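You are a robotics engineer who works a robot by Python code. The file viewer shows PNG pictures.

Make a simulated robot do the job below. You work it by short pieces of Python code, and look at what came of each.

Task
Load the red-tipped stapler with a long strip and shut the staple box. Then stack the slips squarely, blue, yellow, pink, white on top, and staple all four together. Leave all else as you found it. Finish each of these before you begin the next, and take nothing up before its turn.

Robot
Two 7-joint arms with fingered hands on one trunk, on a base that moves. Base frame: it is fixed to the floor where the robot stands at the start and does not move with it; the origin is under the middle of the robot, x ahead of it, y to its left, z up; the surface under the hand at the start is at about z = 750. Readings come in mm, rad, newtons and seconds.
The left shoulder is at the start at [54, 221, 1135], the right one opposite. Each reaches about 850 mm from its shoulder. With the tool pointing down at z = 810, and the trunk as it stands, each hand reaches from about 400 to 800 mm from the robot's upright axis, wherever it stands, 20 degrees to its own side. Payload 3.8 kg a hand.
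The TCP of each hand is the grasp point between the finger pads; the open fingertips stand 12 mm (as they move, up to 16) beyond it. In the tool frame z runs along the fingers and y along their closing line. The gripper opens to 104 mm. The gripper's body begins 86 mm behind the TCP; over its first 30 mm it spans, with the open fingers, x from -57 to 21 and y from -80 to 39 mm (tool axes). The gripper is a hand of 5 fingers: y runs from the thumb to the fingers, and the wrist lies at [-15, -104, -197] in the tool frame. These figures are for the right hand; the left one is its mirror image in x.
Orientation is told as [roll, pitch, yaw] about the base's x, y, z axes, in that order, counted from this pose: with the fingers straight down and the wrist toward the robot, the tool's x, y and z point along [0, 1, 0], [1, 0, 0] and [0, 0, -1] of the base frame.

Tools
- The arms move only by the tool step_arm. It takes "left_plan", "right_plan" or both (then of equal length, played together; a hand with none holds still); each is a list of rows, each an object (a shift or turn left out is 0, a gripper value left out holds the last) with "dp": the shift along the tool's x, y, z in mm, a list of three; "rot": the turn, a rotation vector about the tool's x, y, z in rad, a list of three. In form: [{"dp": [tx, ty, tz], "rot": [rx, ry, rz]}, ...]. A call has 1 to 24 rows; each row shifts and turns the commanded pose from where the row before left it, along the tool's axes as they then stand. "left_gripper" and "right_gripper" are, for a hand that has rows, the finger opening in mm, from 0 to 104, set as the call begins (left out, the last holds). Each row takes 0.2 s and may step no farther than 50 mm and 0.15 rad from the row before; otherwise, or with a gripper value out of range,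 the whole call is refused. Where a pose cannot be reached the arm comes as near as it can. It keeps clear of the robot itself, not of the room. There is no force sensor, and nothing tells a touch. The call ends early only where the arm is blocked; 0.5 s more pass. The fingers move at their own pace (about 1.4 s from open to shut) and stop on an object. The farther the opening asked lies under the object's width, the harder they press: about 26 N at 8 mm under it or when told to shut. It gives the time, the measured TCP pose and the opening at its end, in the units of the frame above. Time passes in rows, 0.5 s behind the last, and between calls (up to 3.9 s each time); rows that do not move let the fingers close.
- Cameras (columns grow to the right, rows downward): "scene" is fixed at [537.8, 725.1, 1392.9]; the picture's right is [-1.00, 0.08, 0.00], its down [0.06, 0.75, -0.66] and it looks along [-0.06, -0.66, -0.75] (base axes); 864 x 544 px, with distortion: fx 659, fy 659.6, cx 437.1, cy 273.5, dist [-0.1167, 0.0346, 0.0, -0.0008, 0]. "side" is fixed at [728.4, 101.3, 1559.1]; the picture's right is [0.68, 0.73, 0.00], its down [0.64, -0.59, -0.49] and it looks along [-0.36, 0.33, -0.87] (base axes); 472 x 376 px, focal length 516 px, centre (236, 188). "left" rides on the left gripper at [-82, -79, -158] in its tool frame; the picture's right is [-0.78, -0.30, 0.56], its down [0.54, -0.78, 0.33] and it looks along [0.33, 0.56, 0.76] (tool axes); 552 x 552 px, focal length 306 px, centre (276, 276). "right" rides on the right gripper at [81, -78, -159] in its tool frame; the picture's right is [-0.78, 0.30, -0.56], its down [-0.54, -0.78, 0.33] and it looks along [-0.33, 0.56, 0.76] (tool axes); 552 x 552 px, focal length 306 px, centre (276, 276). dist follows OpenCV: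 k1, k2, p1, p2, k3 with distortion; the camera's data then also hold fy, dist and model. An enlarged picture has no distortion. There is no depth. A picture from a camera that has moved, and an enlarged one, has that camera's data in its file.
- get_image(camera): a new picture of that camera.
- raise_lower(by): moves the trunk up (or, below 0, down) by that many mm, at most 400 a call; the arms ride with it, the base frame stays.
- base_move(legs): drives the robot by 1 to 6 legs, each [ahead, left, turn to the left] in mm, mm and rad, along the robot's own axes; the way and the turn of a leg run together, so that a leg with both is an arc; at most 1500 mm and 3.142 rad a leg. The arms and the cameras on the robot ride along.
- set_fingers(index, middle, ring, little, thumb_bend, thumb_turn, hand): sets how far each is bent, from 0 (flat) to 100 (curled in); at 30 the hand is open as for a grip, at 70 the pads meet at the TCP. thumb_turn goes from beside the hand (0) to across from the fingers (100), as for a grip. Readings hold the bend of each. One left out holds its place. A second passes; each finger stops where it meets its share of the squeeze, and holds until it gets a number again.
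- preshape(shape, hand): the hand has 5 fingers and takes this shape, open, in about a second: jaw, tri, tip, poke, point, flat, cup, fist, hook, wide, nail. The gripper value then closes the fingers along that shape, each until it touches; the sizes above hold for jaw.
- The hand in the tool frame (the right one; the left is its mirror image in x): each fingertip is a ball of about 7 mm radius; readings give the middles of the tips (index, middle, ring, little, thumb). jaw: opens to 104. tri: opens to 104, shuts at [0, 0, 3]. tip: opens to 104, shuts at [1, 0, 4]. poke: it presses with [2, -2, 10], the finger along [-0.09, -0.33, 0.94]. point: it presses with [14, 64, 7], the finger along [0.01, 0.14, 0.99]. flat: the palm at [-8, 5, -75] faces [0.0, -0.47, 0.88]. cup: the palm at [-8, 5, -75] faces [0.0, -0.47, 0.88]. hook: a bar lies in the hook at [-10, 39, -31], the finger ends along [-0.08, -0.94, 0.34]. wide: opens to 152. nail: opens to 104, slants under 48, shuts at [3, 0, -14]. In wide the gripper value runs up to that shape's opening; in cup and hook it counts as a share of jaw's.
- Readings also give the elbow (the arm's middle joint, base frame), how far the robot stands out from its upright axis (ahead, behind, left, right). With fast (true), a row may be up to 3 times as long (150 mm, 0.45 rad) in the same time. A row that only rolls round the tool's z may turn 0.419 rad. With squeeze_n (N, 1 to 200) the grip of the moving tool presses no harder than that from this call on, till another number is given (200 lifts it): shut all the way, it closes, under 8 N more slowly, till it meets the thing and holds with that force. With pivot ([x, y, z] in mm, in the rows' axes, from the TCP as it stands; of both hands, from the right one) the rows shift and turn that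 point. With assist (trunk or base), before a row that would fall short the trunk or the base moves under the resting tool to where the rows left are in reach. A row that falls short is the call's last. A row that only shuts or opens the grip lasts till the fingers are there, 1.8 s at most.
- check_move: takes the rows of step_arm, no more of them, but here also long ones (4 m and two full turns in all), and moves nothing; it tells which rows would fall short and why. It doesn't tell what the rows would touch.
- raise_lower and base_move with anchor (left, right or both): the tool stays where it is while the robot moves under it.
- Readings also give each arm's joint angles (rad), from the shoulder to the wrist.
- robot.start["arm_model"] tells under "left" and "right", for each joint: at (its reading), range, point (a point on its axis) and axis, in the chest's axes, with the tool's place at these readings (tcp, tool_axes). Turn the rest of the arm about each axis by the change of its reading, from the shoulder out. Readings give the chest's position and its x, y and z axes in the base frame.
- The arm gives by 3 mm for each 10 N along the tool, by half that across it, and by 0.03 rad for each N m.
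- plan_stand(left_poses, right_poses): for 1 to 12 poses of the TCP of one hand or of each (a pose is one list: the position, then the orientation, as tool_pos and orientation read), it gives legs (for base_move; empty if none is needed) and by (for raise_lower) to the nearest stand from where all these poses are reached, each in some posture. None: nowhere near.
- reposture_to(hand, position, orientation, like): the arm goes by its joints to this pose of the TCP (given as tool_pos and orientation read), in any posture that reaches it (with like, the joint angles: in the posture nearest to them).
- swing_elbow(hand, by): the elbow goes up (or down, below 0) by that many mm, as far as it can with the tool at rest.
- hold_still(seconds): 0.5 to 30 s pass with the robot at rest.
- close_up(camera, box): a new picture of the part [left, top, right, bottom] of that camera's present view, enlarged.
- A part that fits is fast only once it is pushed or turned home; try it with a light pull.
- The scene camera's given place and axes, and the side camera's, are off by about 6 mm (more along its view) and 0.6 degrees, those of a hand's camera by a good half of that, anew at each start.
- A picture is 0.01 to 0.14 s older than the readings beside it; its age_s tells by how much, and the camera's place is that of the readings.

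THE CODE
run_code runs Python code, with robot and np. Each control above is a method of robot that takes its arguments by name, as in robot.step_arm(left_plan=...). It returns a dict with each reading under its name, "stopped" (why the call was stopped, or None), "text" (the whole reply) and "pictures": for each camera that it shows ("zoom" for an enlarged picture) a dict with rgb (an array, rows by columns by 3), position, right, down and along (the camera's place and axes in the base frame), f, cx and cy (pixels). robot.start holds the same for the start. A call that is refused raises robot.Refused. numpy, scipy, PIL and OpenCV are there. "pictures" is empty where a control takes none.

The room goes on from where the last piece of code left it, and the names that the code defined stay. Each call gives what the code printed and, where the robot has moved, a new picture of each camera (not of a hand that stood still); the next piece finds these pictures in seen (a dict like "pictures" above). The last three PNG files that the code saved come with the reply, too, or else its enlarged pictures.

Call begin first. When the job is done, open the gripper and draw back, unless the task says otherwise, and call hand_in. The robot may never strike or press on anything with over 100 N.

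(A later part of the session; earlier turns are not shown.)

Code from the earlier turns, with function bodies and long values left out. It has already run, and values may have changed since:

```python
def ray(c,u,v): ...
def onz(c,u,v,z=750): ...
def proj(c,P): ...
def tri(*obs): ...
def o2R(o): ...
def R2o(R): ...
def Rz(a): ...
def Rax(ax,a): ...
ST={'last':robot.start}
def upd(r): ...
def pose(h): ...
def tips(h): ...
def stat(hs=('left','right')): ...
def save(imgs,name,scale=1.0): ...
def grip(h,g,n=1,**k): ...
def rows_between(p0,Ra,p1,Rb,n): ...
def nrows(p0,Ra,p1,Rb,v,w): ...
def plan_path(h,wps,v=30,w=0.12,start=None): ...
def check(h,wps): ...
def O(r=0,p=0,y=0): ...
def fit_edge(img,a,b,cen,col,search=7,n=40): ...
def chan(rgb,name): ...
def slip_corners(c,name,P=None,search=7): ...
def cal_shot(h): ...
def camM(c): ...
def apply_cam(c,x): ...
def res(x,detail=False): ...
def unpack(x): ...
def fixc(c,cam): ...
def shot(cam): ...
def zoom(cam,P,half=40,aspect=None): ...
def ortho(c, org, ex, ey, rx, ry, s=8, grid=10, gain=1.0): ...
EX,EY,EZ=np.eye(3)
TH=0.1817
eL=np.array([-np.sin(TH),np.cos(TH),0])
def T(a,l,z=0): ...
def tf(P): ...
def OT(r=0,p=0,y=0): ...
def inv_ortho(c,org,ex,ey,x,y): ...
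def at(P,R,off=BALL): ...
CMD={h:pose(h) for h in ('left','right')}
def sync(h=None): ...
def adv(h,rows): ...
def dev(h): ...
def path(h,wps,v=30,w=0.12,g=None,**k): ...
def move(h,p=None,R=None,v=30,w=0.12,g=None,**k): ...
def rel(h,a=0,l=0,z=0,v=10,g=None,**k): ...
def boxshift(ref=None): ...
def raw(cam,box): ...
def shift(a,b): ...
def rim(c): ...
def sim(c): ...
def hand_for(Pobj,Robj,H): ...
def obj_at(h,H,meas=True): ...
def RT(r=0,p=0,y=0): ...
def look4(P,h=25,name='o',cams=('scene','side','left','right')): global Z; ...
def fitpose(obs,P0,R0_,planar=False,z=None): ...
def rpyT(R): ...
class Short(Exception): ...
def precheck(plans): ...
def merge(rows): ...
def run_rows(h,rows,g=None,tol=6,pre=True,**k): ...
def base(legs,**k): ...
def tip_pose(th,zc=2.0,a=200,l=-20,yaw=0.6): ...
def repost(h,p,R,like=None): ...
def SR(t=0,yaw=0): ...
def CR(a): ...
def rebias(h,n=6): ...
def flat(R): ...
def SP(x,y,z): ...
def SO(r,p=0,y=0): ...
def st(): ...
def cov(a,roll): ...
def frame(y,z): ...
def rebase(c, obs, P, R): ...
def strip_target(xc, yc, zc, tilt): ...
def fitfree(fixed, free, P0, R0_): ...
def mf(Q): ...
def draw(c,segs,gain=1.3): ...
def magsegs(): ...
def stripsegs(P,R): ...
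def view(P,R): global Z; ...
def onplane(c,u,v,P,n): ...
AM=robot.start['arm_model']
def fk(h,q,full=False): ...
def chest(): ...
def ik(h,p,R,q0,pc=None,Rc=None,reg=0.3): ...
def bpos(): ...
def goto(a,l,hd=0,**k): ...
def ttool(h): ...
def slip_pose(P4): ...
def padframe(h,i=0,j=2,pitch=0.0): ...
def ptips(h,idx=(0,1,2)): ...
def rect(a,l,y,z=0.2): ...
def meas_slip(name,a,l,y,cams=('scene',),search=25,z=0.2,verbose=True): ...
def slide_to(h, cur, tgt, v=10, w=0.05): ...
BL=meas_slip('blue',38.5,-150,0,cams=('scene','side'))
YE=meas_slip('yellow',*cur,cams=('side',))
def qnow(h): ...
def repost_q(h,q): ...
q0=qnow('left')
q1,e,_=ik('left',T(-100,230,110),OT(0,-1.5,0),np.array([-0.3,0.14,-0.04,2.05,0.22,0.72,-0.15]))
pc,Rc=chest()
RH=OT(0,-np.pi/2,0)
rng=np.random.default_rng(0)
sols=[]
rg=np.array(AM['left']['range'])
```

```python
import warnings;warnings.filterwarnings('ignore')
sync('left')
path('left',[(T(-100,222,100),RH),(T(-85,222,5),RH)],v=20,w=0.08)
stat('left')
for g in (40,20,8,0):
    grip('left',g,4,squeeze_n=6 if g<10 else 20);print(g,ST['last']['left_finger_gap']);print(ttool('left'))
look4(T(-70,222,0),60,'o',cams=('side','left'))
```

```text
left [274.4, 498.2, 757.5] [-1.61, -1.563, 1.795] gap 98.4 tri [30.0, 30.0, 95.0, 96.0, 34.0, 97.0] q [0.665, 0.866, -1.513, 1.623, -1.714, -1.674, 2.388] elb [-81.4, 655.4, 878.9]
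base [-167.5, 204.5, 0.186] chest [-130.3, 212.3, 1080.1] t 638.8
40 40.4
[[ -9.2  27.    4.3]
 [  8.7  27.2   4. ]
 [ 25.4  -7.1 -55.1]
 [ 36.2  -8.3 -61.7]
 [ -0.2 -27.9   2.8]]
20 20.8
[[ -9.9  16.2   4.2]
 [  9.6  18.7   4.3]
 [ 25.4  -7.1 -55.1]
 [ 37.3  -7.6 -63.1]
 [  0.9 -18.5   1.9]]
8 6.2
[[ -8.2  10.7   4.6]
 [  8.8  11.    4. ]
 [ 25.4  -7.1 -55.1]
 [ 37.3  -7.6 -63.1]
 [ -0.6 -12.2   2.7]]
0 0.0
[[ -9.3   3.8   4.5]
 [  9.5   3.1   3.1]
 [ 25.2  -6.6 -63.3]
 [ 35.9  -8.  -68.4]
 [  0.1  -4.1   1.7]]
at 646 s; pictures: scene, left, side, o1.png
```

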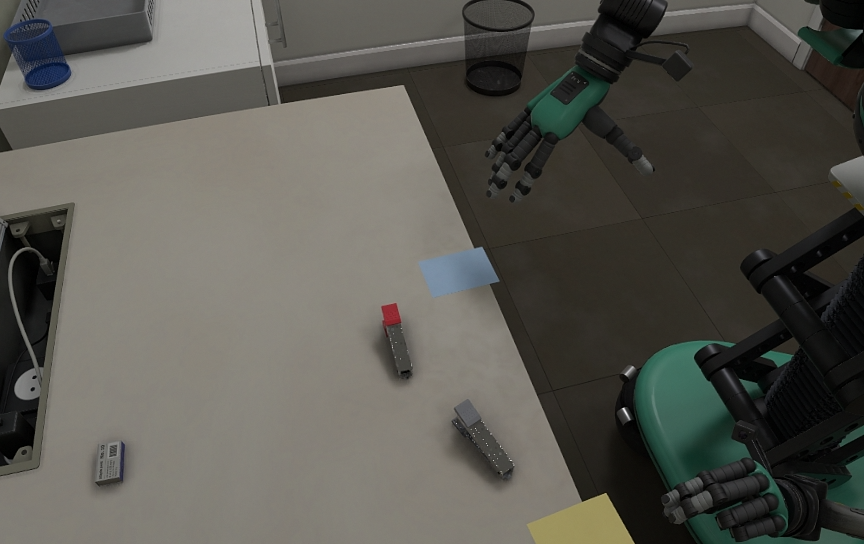

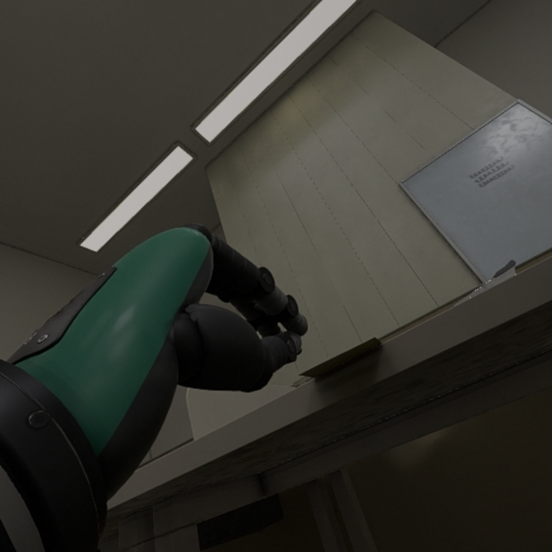

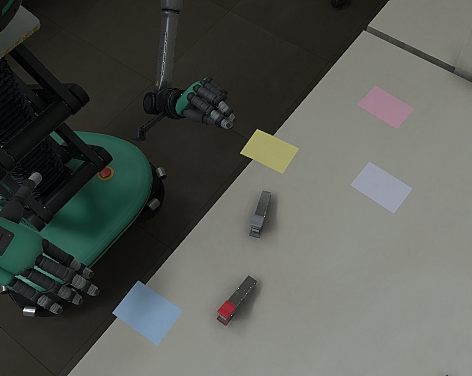

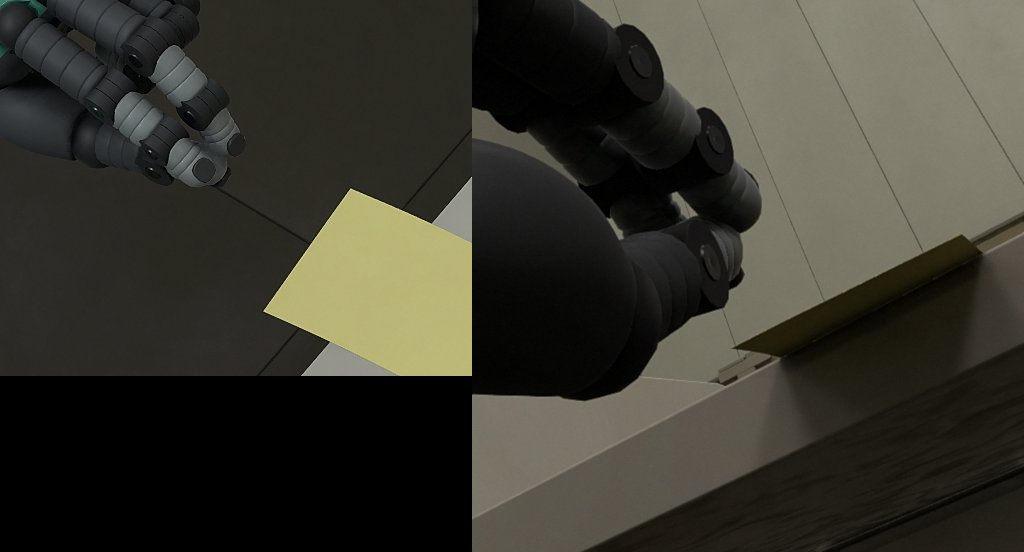

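```python
run_rows('left',[{'dp':[0,0,0]}],squeeze_n=20)
upd(robot.preshape(shape='tip',hand='left'))
for g,sq in ((24,20),(10,6),(0,3),(20,6),(0,6)):
    grip('left',g,5,squeeze_n=sq);print(g,sq,ST['last']['left_finger_gap']);print(ttool('left')[[0,4]])
print(ttool('left'))
c=zoom('left',T(-15,222,0),50,1.0);s=zoom('side',T(10,222,0),62,1.0)
cs=slip_corners(s,'yellow',rect(*YE),search=8);print({i:tf(onz(s,*cs[i],750.2)) for i in cs})
save([s['rgb'],np.clip(c['rgb']*1.6,0,255)],'a.png')
```

```text
24 20 21.8
[[  0.3  19.1   4.2]
 [  0.1 -20.5   3. ]]
10 6 8.6
[[ -1.5  12.4   4.7]
 [ -0.  -13.2   4.1]]
0 3 0.0
[[-2.5  5.8  3.6]
 [ 0.1 -6.4  3.2]]
20 6 18.2
[[ -0.6  16.8   3.7]
 [ -0.4 -17.6   2.5]]
0 6 0.0
[[-2.7  3.3  4.3]
 [ 0.1 -7.8  3.5]]
[[ -2.7   3.3   4.3]
 [  8.9  -3.8 -56.1]
 [ 23.9  -7.5 -62.2]
 [ 35.6  -8.3 -68. ]
 [  0.1  -7.8   3.5]]
{0: array([ 54.84, 258.26,   0.2 ]), 1: array([-35.3 , 248.96,   0.2 ]), 2: array([-28.56, 184.22,   0.2 ]), 3: array([ 61.45, 193.49,   0.2 ])}
at 658 s; pictures: scene, side, a.png
```

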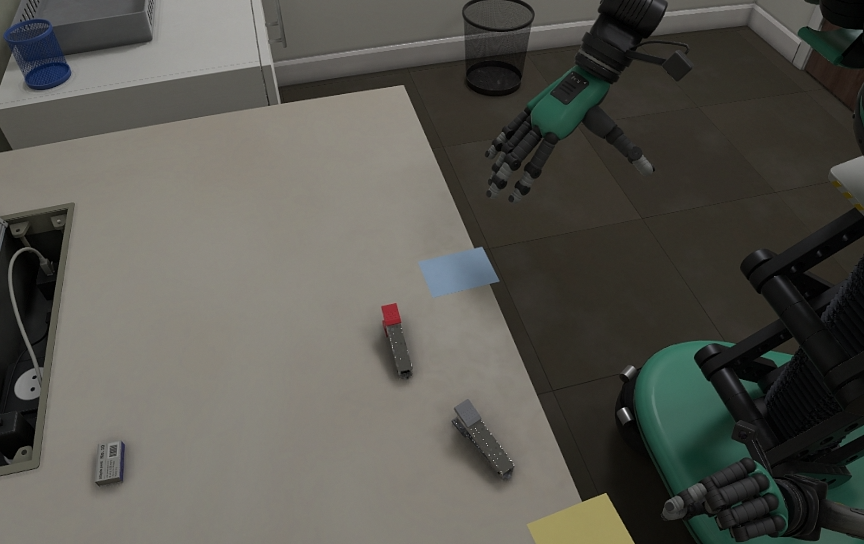

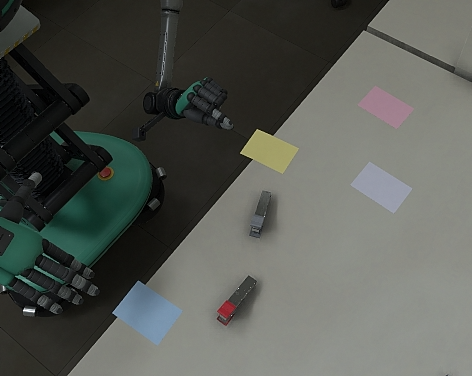

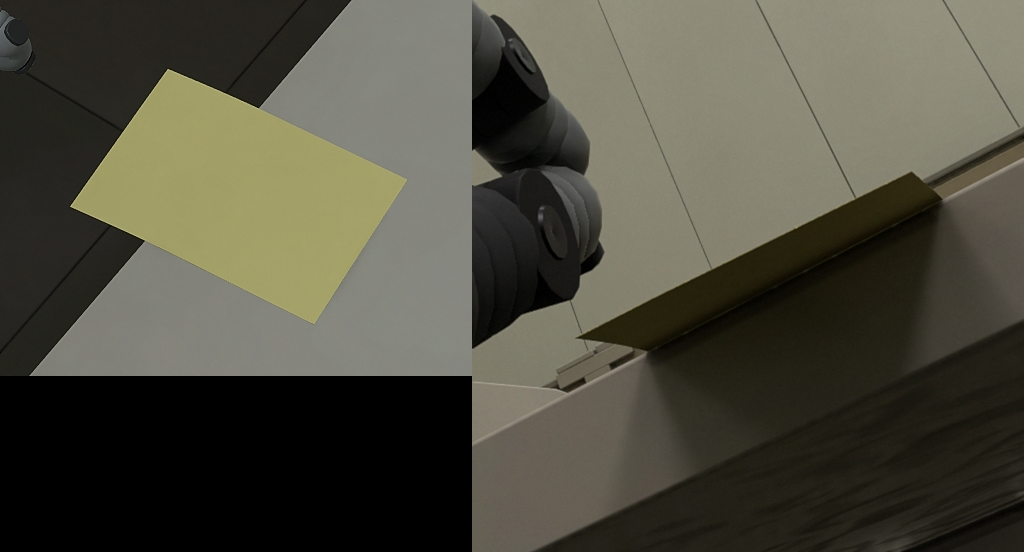

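```python
print('near corners',[ (tf(P).round(1),e.round(1)) for P,e in (tri((c,105,337),(s,*cs[1])),tri((c,440,172),(s,*cs[2])))])
PIN=np.array([-1.2,-0.4,3.5])
def RPIN(yaw=0,pitch=0,roll=0): return Rz(yaw)@OT(0,-np.pi/2+pitch,0)@Rz(-0.18+roll)
grip('left',22,4,squeeze_n=10)
Rp=RPIN(0.07)
move('left',at(T(-55,214,0),Rp,PIN),Rp,v=10,w=0.06)
rebias('left',6)
move('left',at(T(-20,217.8,-0.5),Rp,PIN),Rp,v=5)
ptips('left',(0,4))
look4(T(-5,220,0),55,'o',cams=('side','left'))
```

```text
near corners [(array([-35.4, 249.2,  -1. ]), array([0.5, 0.5])), (array([-28.9, 184.6,  -1.2]), array([0.3, 0.3]))]
rebias left [-0.38 -0.49  1.  ]
left tips [[-19.2, 222.8, 15.9], [-19.7, 215.8, -21.2]] bend [61.0, 93.0, 95.0, 96.0, 61.0, 100.0] dev [ 0.2  0.3 -1. ]
at 667 s; pictures: scene, left, side, o1.png
```

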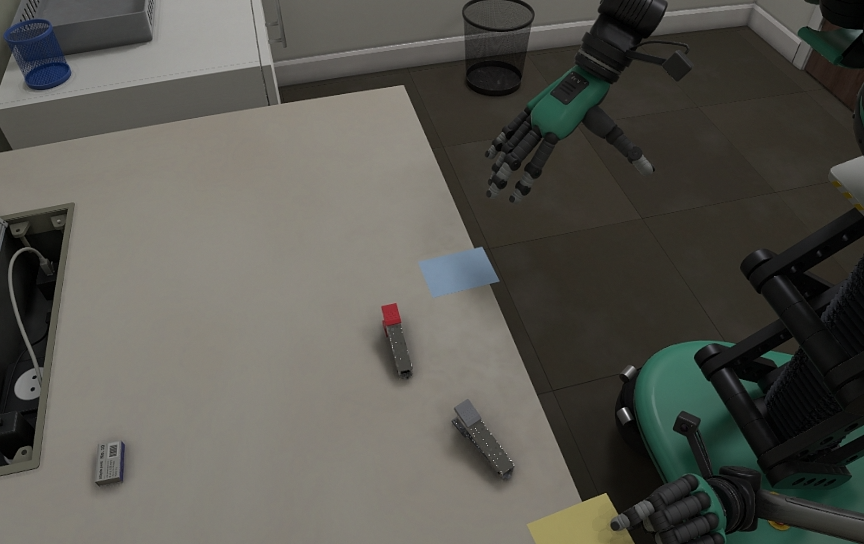

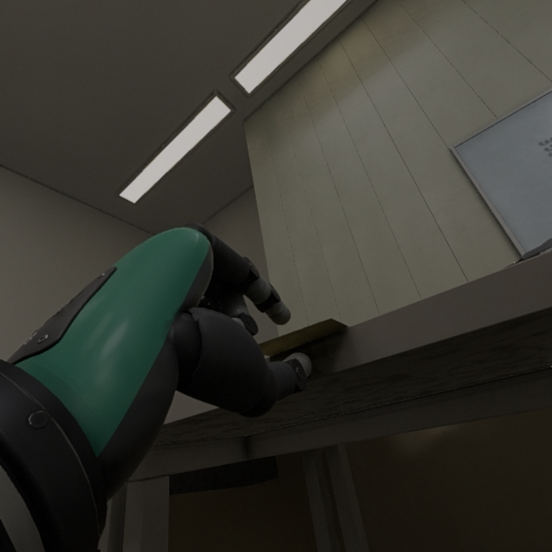

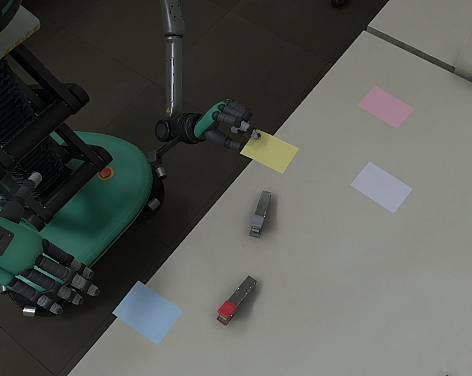

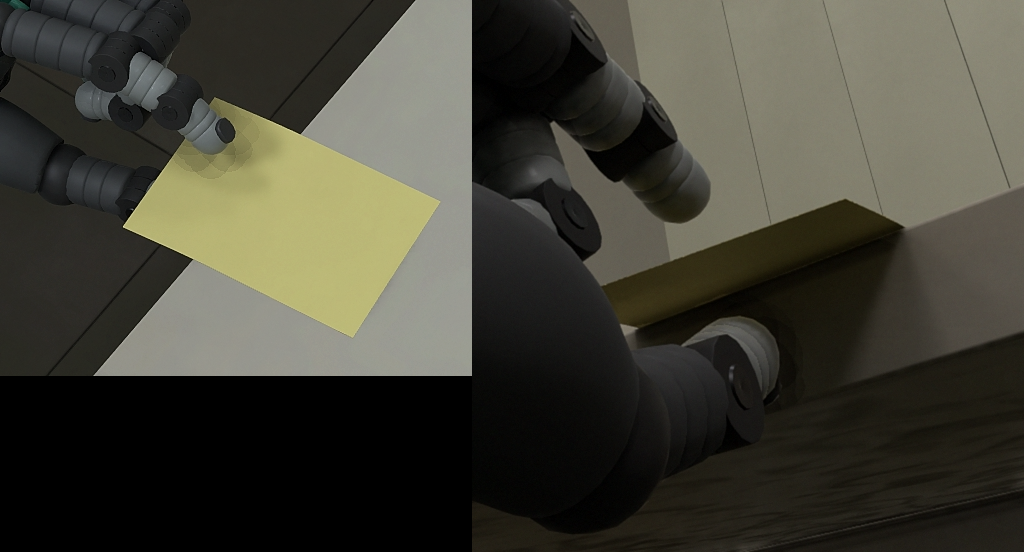

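```python
rel('left',z=3,v=2)
grip('left',0,6,squeeze_n=3);ptips('left',(0,4));stat('left')
look4(T(-5,220,0),55,'p',cams=('side','left'))
rel('left',z=40,v=4);ptips('left',(0,4))
look4(T(10,220,30),62,'o',cams=('side','left'))
```

```text
left tips [[-18.9, 219.8, 8.6], [-19.4, 219.1, -6.5]] bend [70.0, 97.0, 98.0, 99.0, 70.0, 100.0] dev [0.1 1.1 0.1]
left [336.6, 507.6, 752.8] [-1.583, -1.388, 1.84] gap 0.1 tip [70.0, 97.0, 98.0, 99.0, 70.0, 100.0] q [0.703, 0.682, -1.408, 1.426, -1.59, -1.651, 2.517] elb [-51.4, 617.1, 857.1]
base [-167.5, 204.5, 0.186] chest [-130.4, 212.3, 1080.1] t 670.2
left tips [[-19.4, 218.6, 49.7], [-19.8, 217.9, 34.6]] bend [70.0, 97.0, 99.0, 99.0, 70.0, 100.0] dev [-0.3 -0.1  1.2]
at 673 s; pictures: scene, left, side, p1.png, o1.png
```

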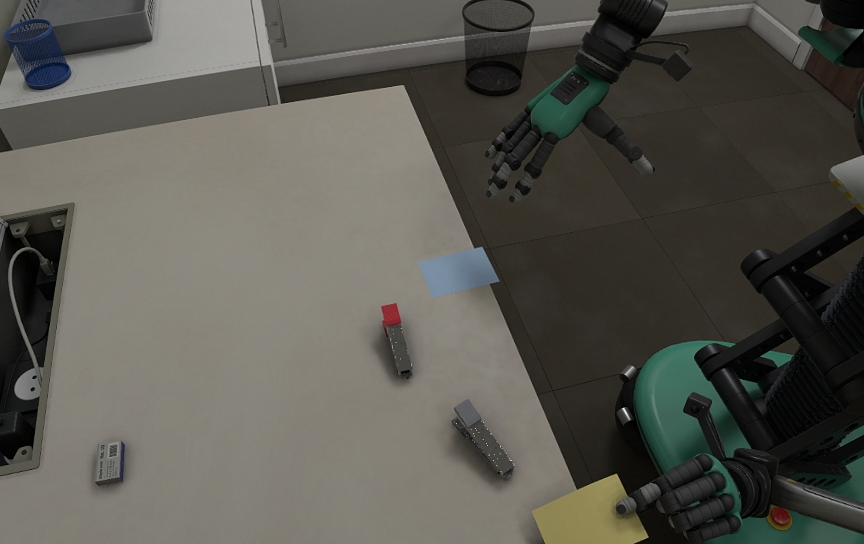

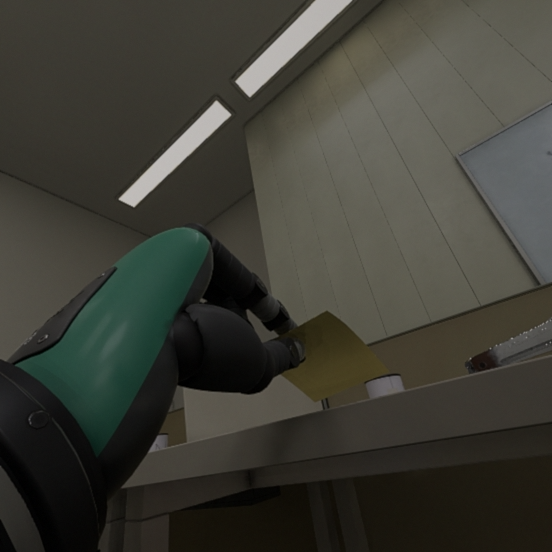

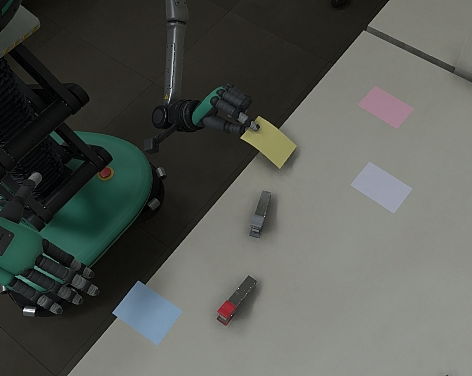

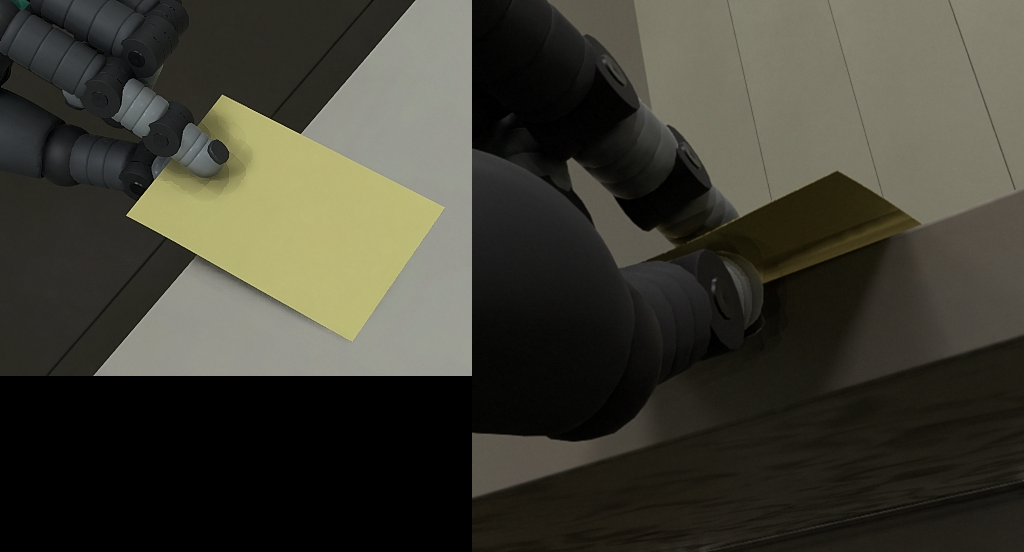

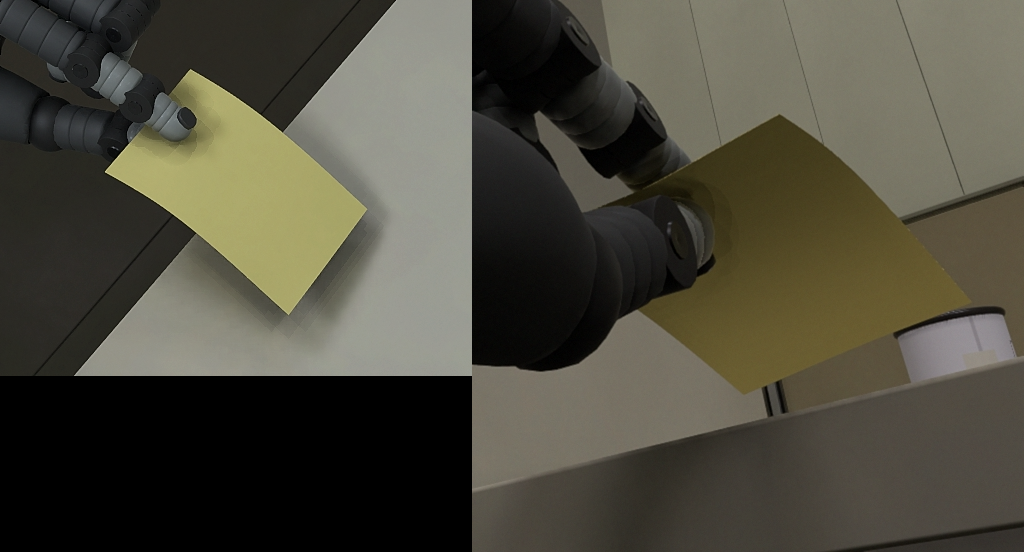

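```python
S_,L_=Z['side'],Z['left']
for nm,s_,l_ in [('near right',(105,172),(780-472,115)),('far right',(289,315),(970-472,302)),('far left',(367,209),(745-472,394))]:
    P,e=tri((S_,*s_),(L_,*l_));print(nm,tf(P).round(1),e.round(1))
rel('left',z=50,v=8)
move('right',CMD['right'][0]+40*EZ,None,v=20)
goto(-575,-340)
stat()
look4(T(20,-140,40),90,'o',cams=('scene','side'))
```

```text
near right [-28.9 185.   46.3] [0.4 0.4]
far right [ 57.  188.6  19.7] [0.1 0.1]
far left [ 52.  252.3  12.1] [0.5 0.5]
base at [-573.42 -338.01    0.01]
left [399.6, 159.0, 842.2] [-1.595, -1.394, 1.852] gap 0.1 tip [70.0, 97.0, 99.0, 99.0, 70.0, 100.0] q [0.759, 0.86, -1.367, 1.778, -1.525, -1.574, 2.33] elb [0.9, 305.0, 892.7]
right [378.7, -266.5, 876.6] [0.076, 0.068, 0.432] gap 146.4 fingers [13.0, 4.0, 10.0, 0.0, 34.0, 21.0] q [1.457, 1.407, -1.185, 2.342, 1.234, -1.155, 0.764] elb [135.1, -609.0, 1060.4]
base [-103.5, -140.5, 0.188] chest [-68.6, -136.1, 1080.9] t 678.8
at 679 s; pictures: scene, right, left, side, o1.png
```

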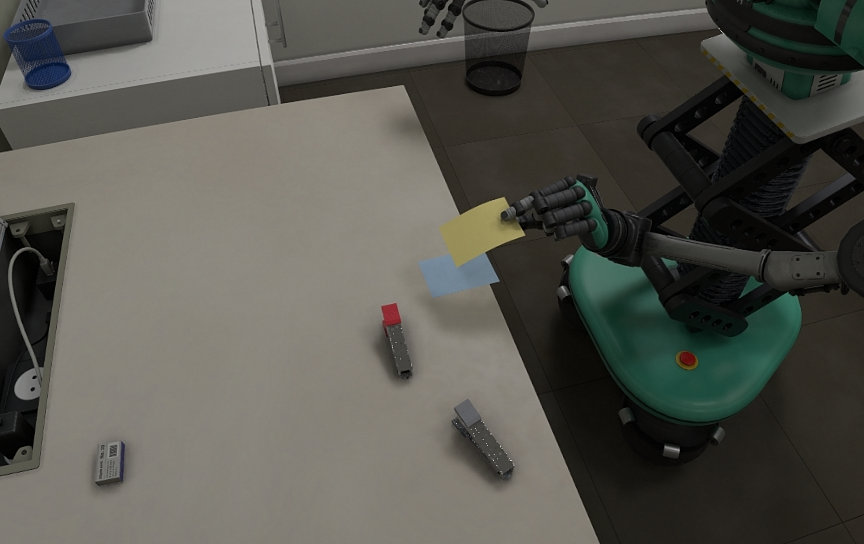

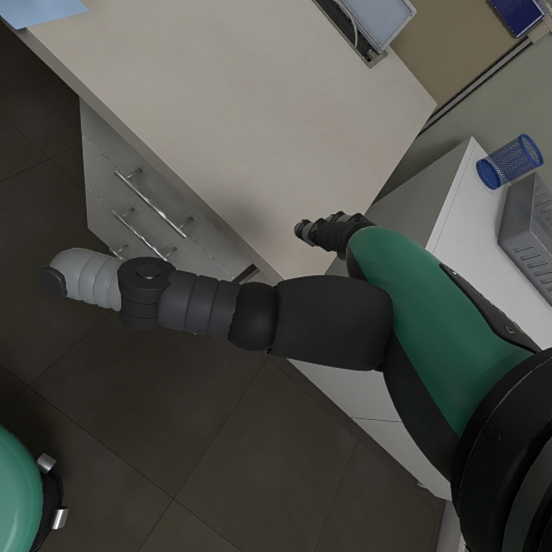

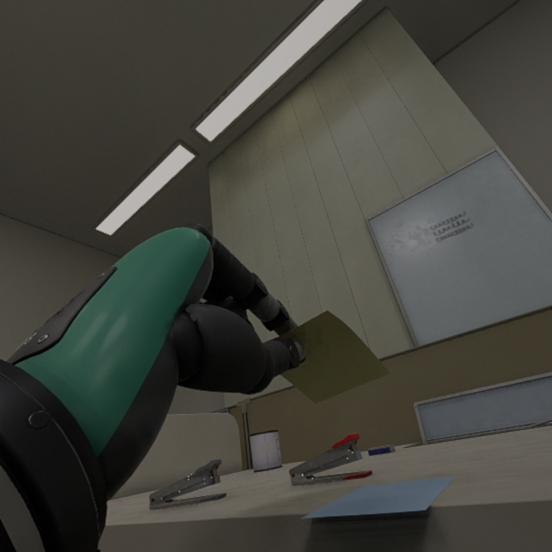

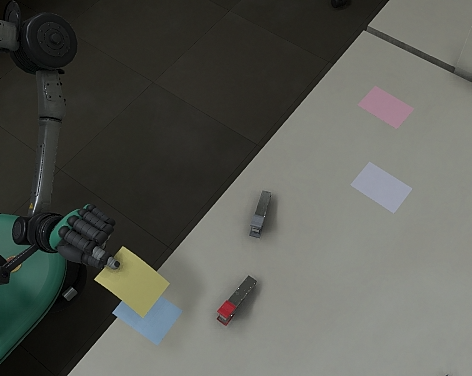

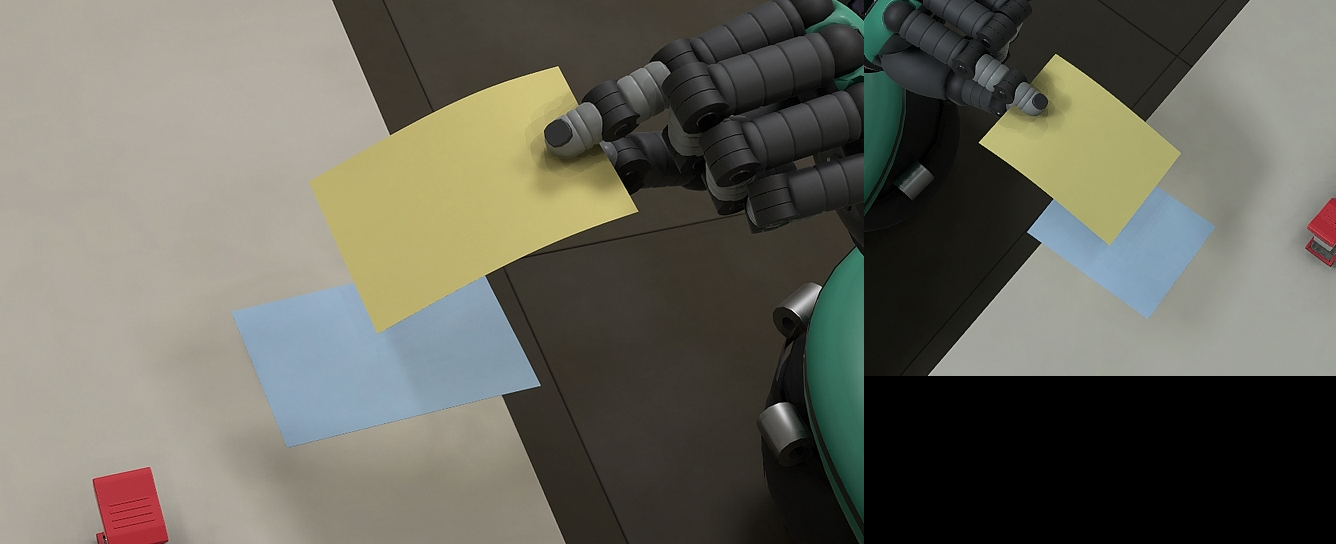

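```python
def axis_pt(S,s,off=0,z=0):
    u=np.array([np.cos(S[2]),np.sin(S[2])]);w_=np.array([-u[1],u[0]]);return T(*(np.array(S[:2])+s*u+off*w_),z)
ypin=0.07-(0.085-BL[2])
Rp=RPIN(ypin,0,0.1)
Ppin=axis_pt(BL,-45.65-9.5)
move('left',at(Ppin+[0,0,45],Rp,PIN),Rp,v=8,w=0.04)
rebias('left',4)
move('left',at(Ppin+[0,0,16],Rp,PIN),Rp,v=3)
ptips('left',(0,4))
look4(T(15,-148,5),62,'o',cams=('scene','side'))
```

```text
rebias left [-0.39 -0.02 -0.07]
left tips [[-22.5, -148.1, 22.8], [-23.0, -147.2, 7.7]] bend [70.0, 97.0, 99.0, 99.0, 70.0, 100.0] dev [-1.7  0.5  0.8]
at 687 s; pictures: scene, left, side, o1.png
```

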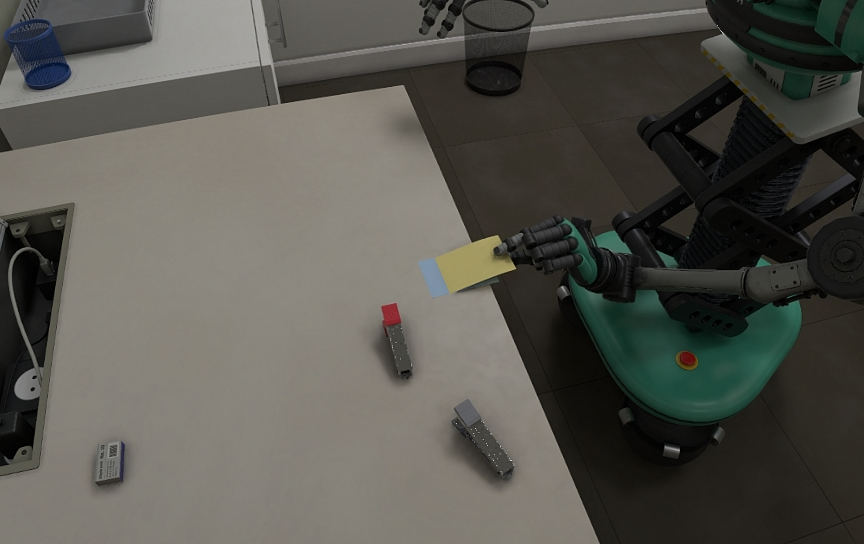

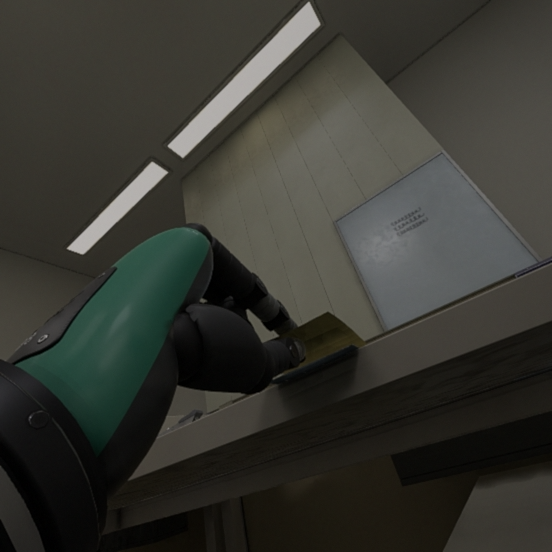

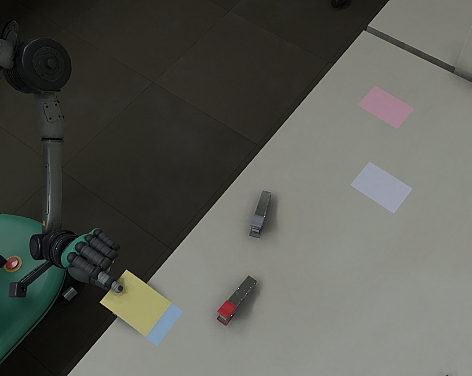

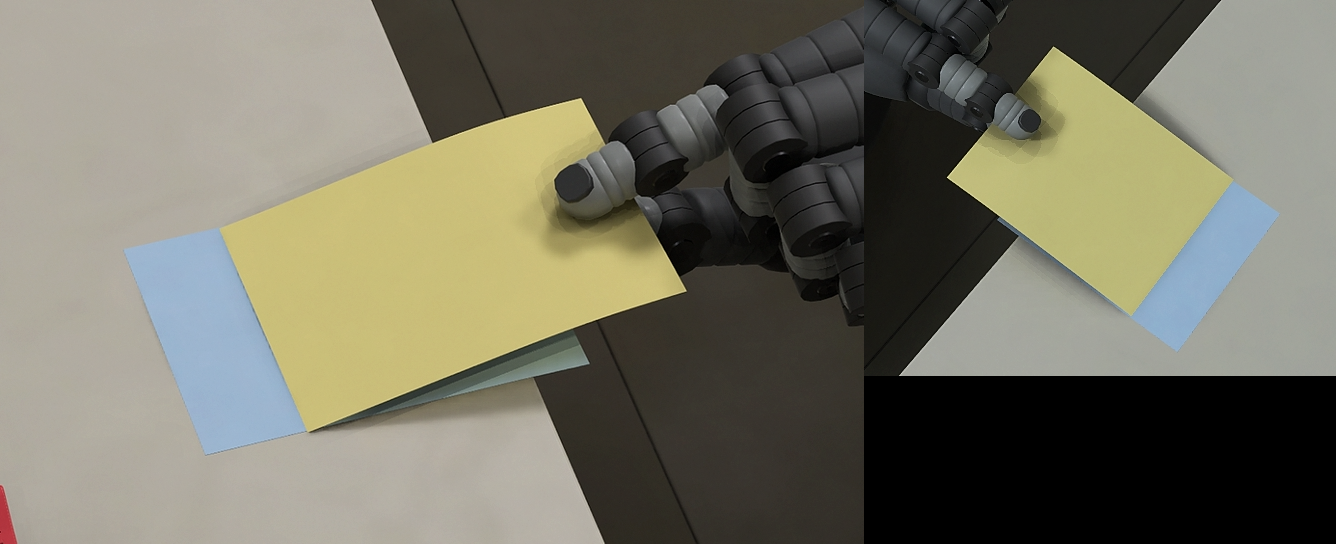

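```python
move('left',at(Ppin+[0,0,3.0],Rp,PIN),Rp,v=2)
ptips('left',(0,4))
def tri_slip(name,S,zs=(0.3,0.3,0.3,0.3),search=20,fresh=True):
    cs={}
    for cam in ('scene','side'):
        if fresh: Z[cam]=zoom(cam,T(S[0]+5,S[1],0),62 if cam=='scene' else 72,None if cam=='scene' else 1.0)
        P=[p+[0,0,z] for p,z in zip(rect(*S,0),zs)]
        cs[cam]=slip_corners(Z[cam],name,P,search=search)
    out={}
    for i in range(4):
        if i in cs['scene'] and i in cs['side']:
            P,e=tri((Z['scene'],*cs['scene'][i]),(Z['side'],*cs['side'][i]));out[i]=tf(P);print(name,i,tf(P).round(2),e.round(2))
    return out
yc=tri_slip('yellow',(BL[0]-22,BL[1]-1,BL[2]),(0.3,3,3,0.3))
print([tf(p).round(2) for p in rect(*BL)])
save([Z['scene']['rgb'],Z['side']['rgb']],'a.png')
```

```text
left tips [[-22.9, -149.2, 9.4], [-23.4, -148.4, -5.7]] bend [70.0, 97.0, 99.0, 99.0, 70.0, 100.0] dev [-2.1 -0.6  0.4]
yellow 0 [  55.07 -112.99    0.17] [0.06 0.06]
yellow 1 [ -36.66 -116.93    1.96] [0.09 0.09]
yellow 2 [ -32.51 -182.26    2.19] [0.14 0.14]
yellow 3 [  58.05 -177.79   -0.32] [0.09 0.09]
[array([  77.28, -111.38,    0.2 ]), array([ -13.91, -115.83,    0.2 ]), array([ -10.73, -180.95,    0.2 ]), array([  80.46, -176.5 ,    0.2 ])]
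at 689 s; pictures: scene, left, side, a.png
```

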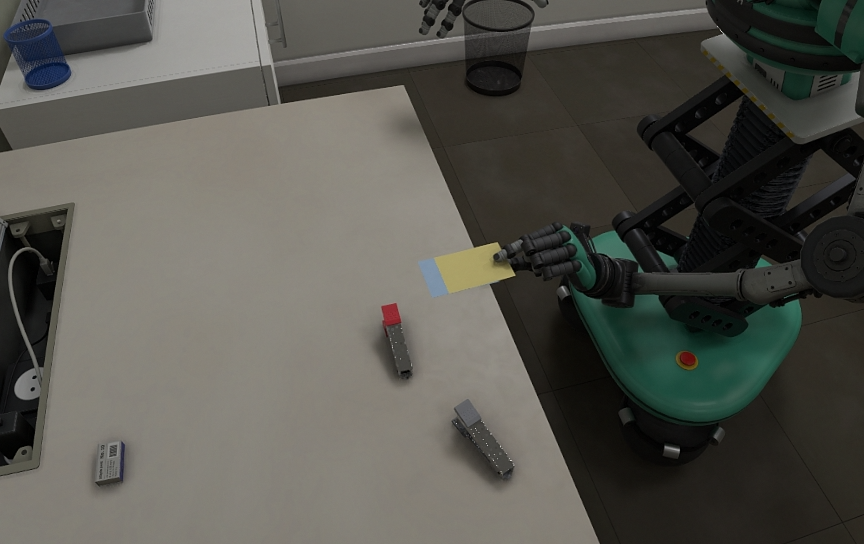

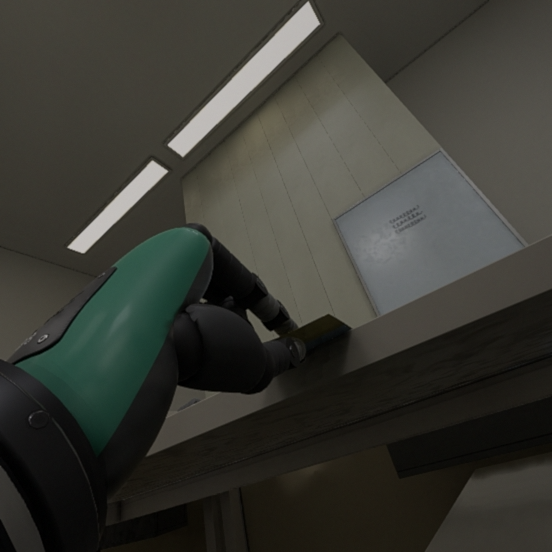

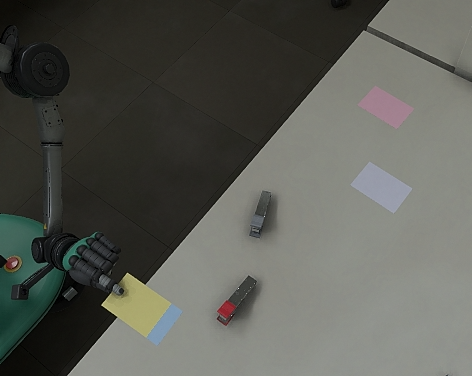

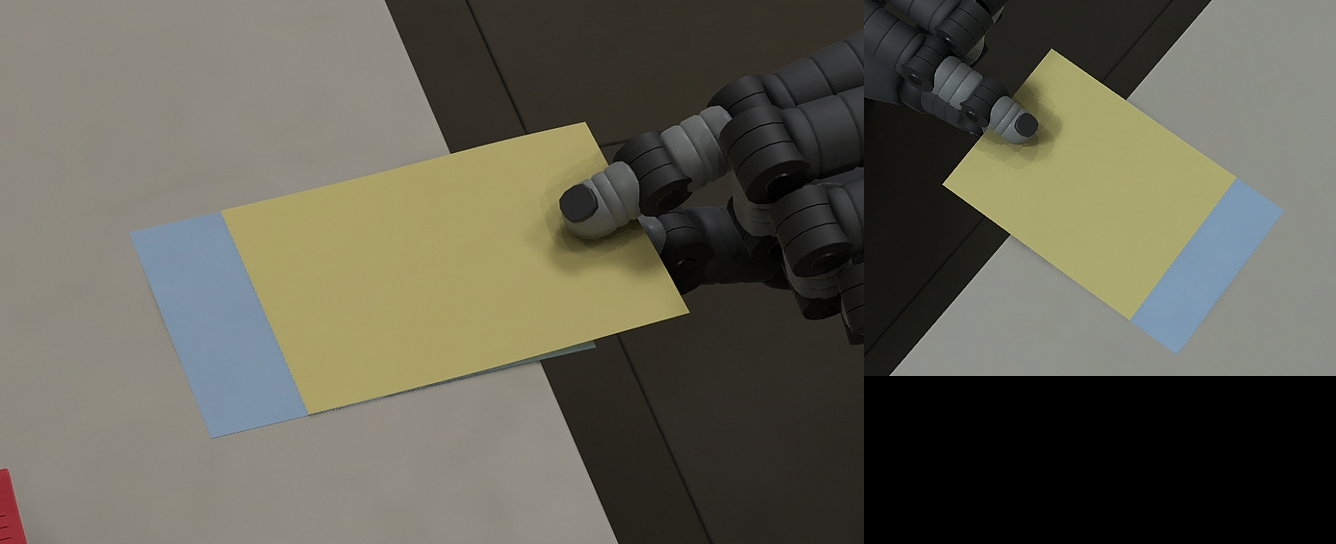

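```python
rel('left',z=-1.2,v=1)
grip('left',24,6,squeeze_n=3);ptips('left',(0,4))
rel('left',a=-30,z=-1,v=5)
rel('left',a=-40,v=15)
yc=tri_slip('yellow',(BL[0]-22,BL[1]-1,BL[2]),(0.3,-1,-1,0.3))
save([Z['scene']['rgb'],Z['side']['rgb']],'a.png')
move('left',CMD['left'][0]+140*eL+40*EZ,None,v=25)
run_rows('right',[{'dp':[0,0,0]}],squeeze_n=20)
upd(robot.preshape(shape='tip',hand='right'));grip('right',34,6)
print(ttool('right'))
Rk=OT(0,0,np.pi/2+BL[2])
print(check('right',[(T(-60,-150,80),Rk),(T(-60,-150,0),Rk),(T(-20,-150,0),Rk)])[:500])
```

```text
left tips [[-22.1, -146.9, 22.1], [-22.8, -150.3, -18.0]] bend [60.0, 93.0, 95.0, 96.0, 61.0, 100.0] dev [-0.6 -0.8  0.6]
yellow 0 [  55.69 -113.59    0.52] [0.06 0.06]
yellow 1 [ -34.84 -117.23    0.24] [0.15 0.15]
yellow 2 [ -32.21 -182.37    0.16] [0.17 0.17]
yellow 3 [  58.23 -178.54    0.41] [0.09 0.09]
[[  1.1  23.3   4.9]
 [ -8.8  -3.6 -47.5]
 [-24.7  -6.8 -54.8]
 [-35.9  -7.3 -62. ]
 [ -1.1 -26.1   3.1]]
every row is in reach
right fingertips at the last pose, as now bent (base frame): [[402.0, 169.0, 747.0], [417.0, 143.0, 798.0], [433.0, 144.0, 806.0], [444.0, 146.0, 813.0], [413.0, 120.0, 748.0]]
at 701 s; pictures: scene, right, left, side, a.png
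```

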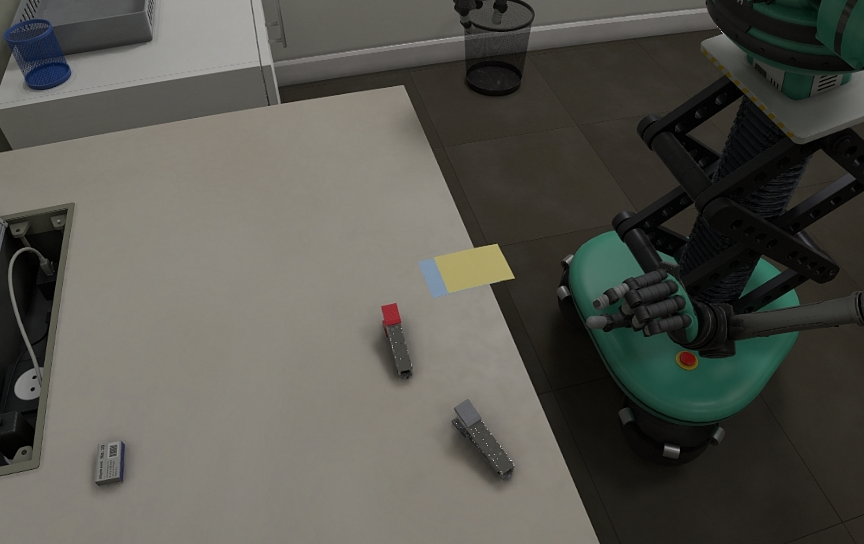

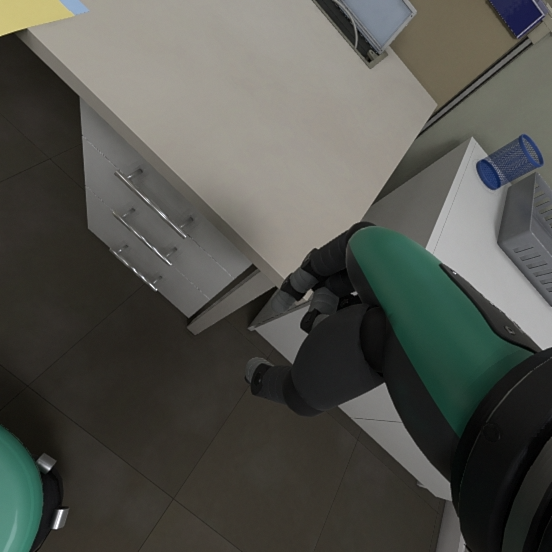

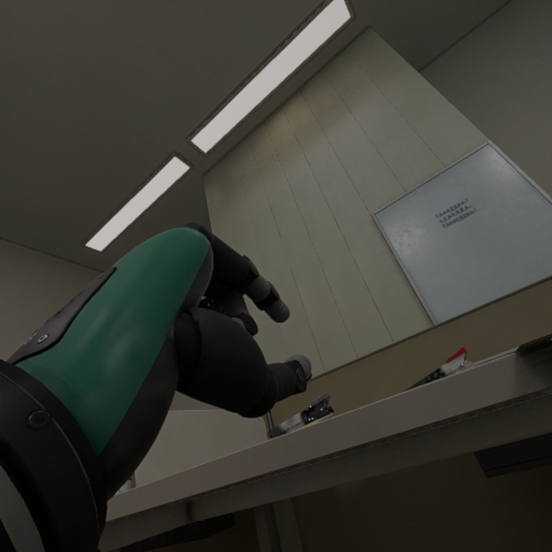

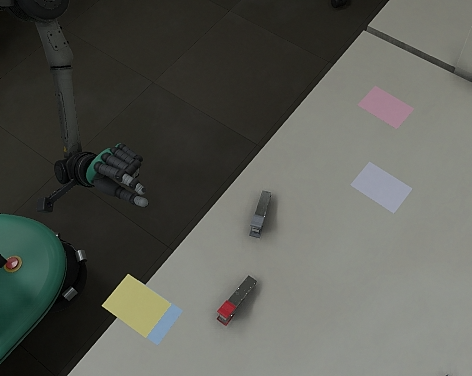

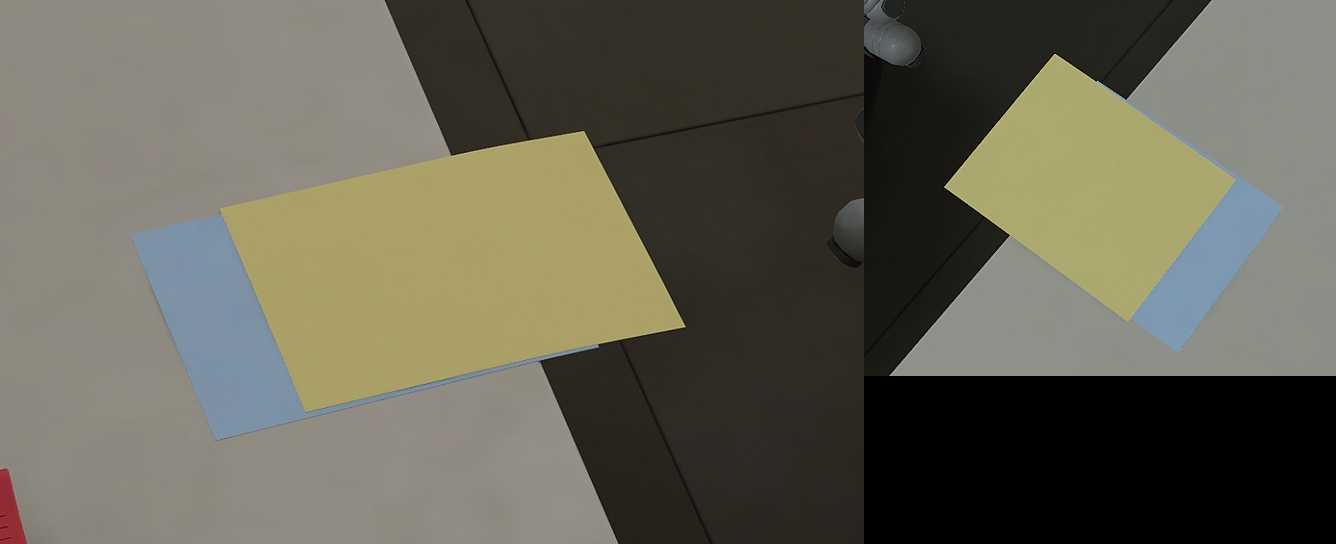

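```python
tt=ttool('right');print(tt[[0,4]])
fi=tt[0]-[7.2,0,0];ft=tt[4]-[7.9,0,0];KOFF=(fi+ft)/2;KOFF[2]=3.5
kdel=np.arctan2(fi[0]-ft[0],fi[1]-ft[1]);print(KOFF,kdel)
def RK(yaw): return OT(0,0,np.pi/2+yaw-kdel)
Rk=RK(0.042)
sync('right')
path('right',[(at(T(-55,-150.5,70),Rk,KOFF),Rk),(at(T(-48,-150.5,-2),Rk,KOFF),Rk)],v=20,w=0.1)
rebias('right',6)
move('right',at(T(-37,-150,-2),Rk,KOFF),Rk,v=2)
ptips('right',(0,4));stat('right')
look4(T(5,-148,0),62,'o',cams=('scene','right'))
```

```text
[[  1.1  23.3   4.9]
 [ -1.1 -26.1   3.1]]
[-7.55 -1.4   3.5 ] 0.05863715652427834
rebias right [0.27 0.64 0.47]
right tips [[-45.5, -126.6, -2.4], [-44.1, -176.1, -0.6]] bend [57.0, 93.0, 95.0, 96.0, 55.0, 100.0] dev [-0.2 -1.5  1. ]
right [382.5, 140.0, 752.5] [0.001, 0.0, 1.736] gap 35.5 tip [57.0, 93.0, 95.0, 96.0, 55.0, 100.0] q [1.466, -0.031, -1.438, 1.012, 1.581, -0.963, -0.644] elb [274.8, -258.3, 980.4]
base [-103.5, -140.2, 0.188] chest [-68.1, -136.3, 1081.0] t 711.3
at 711 s; pictures: scene, right, side, o1.png
```

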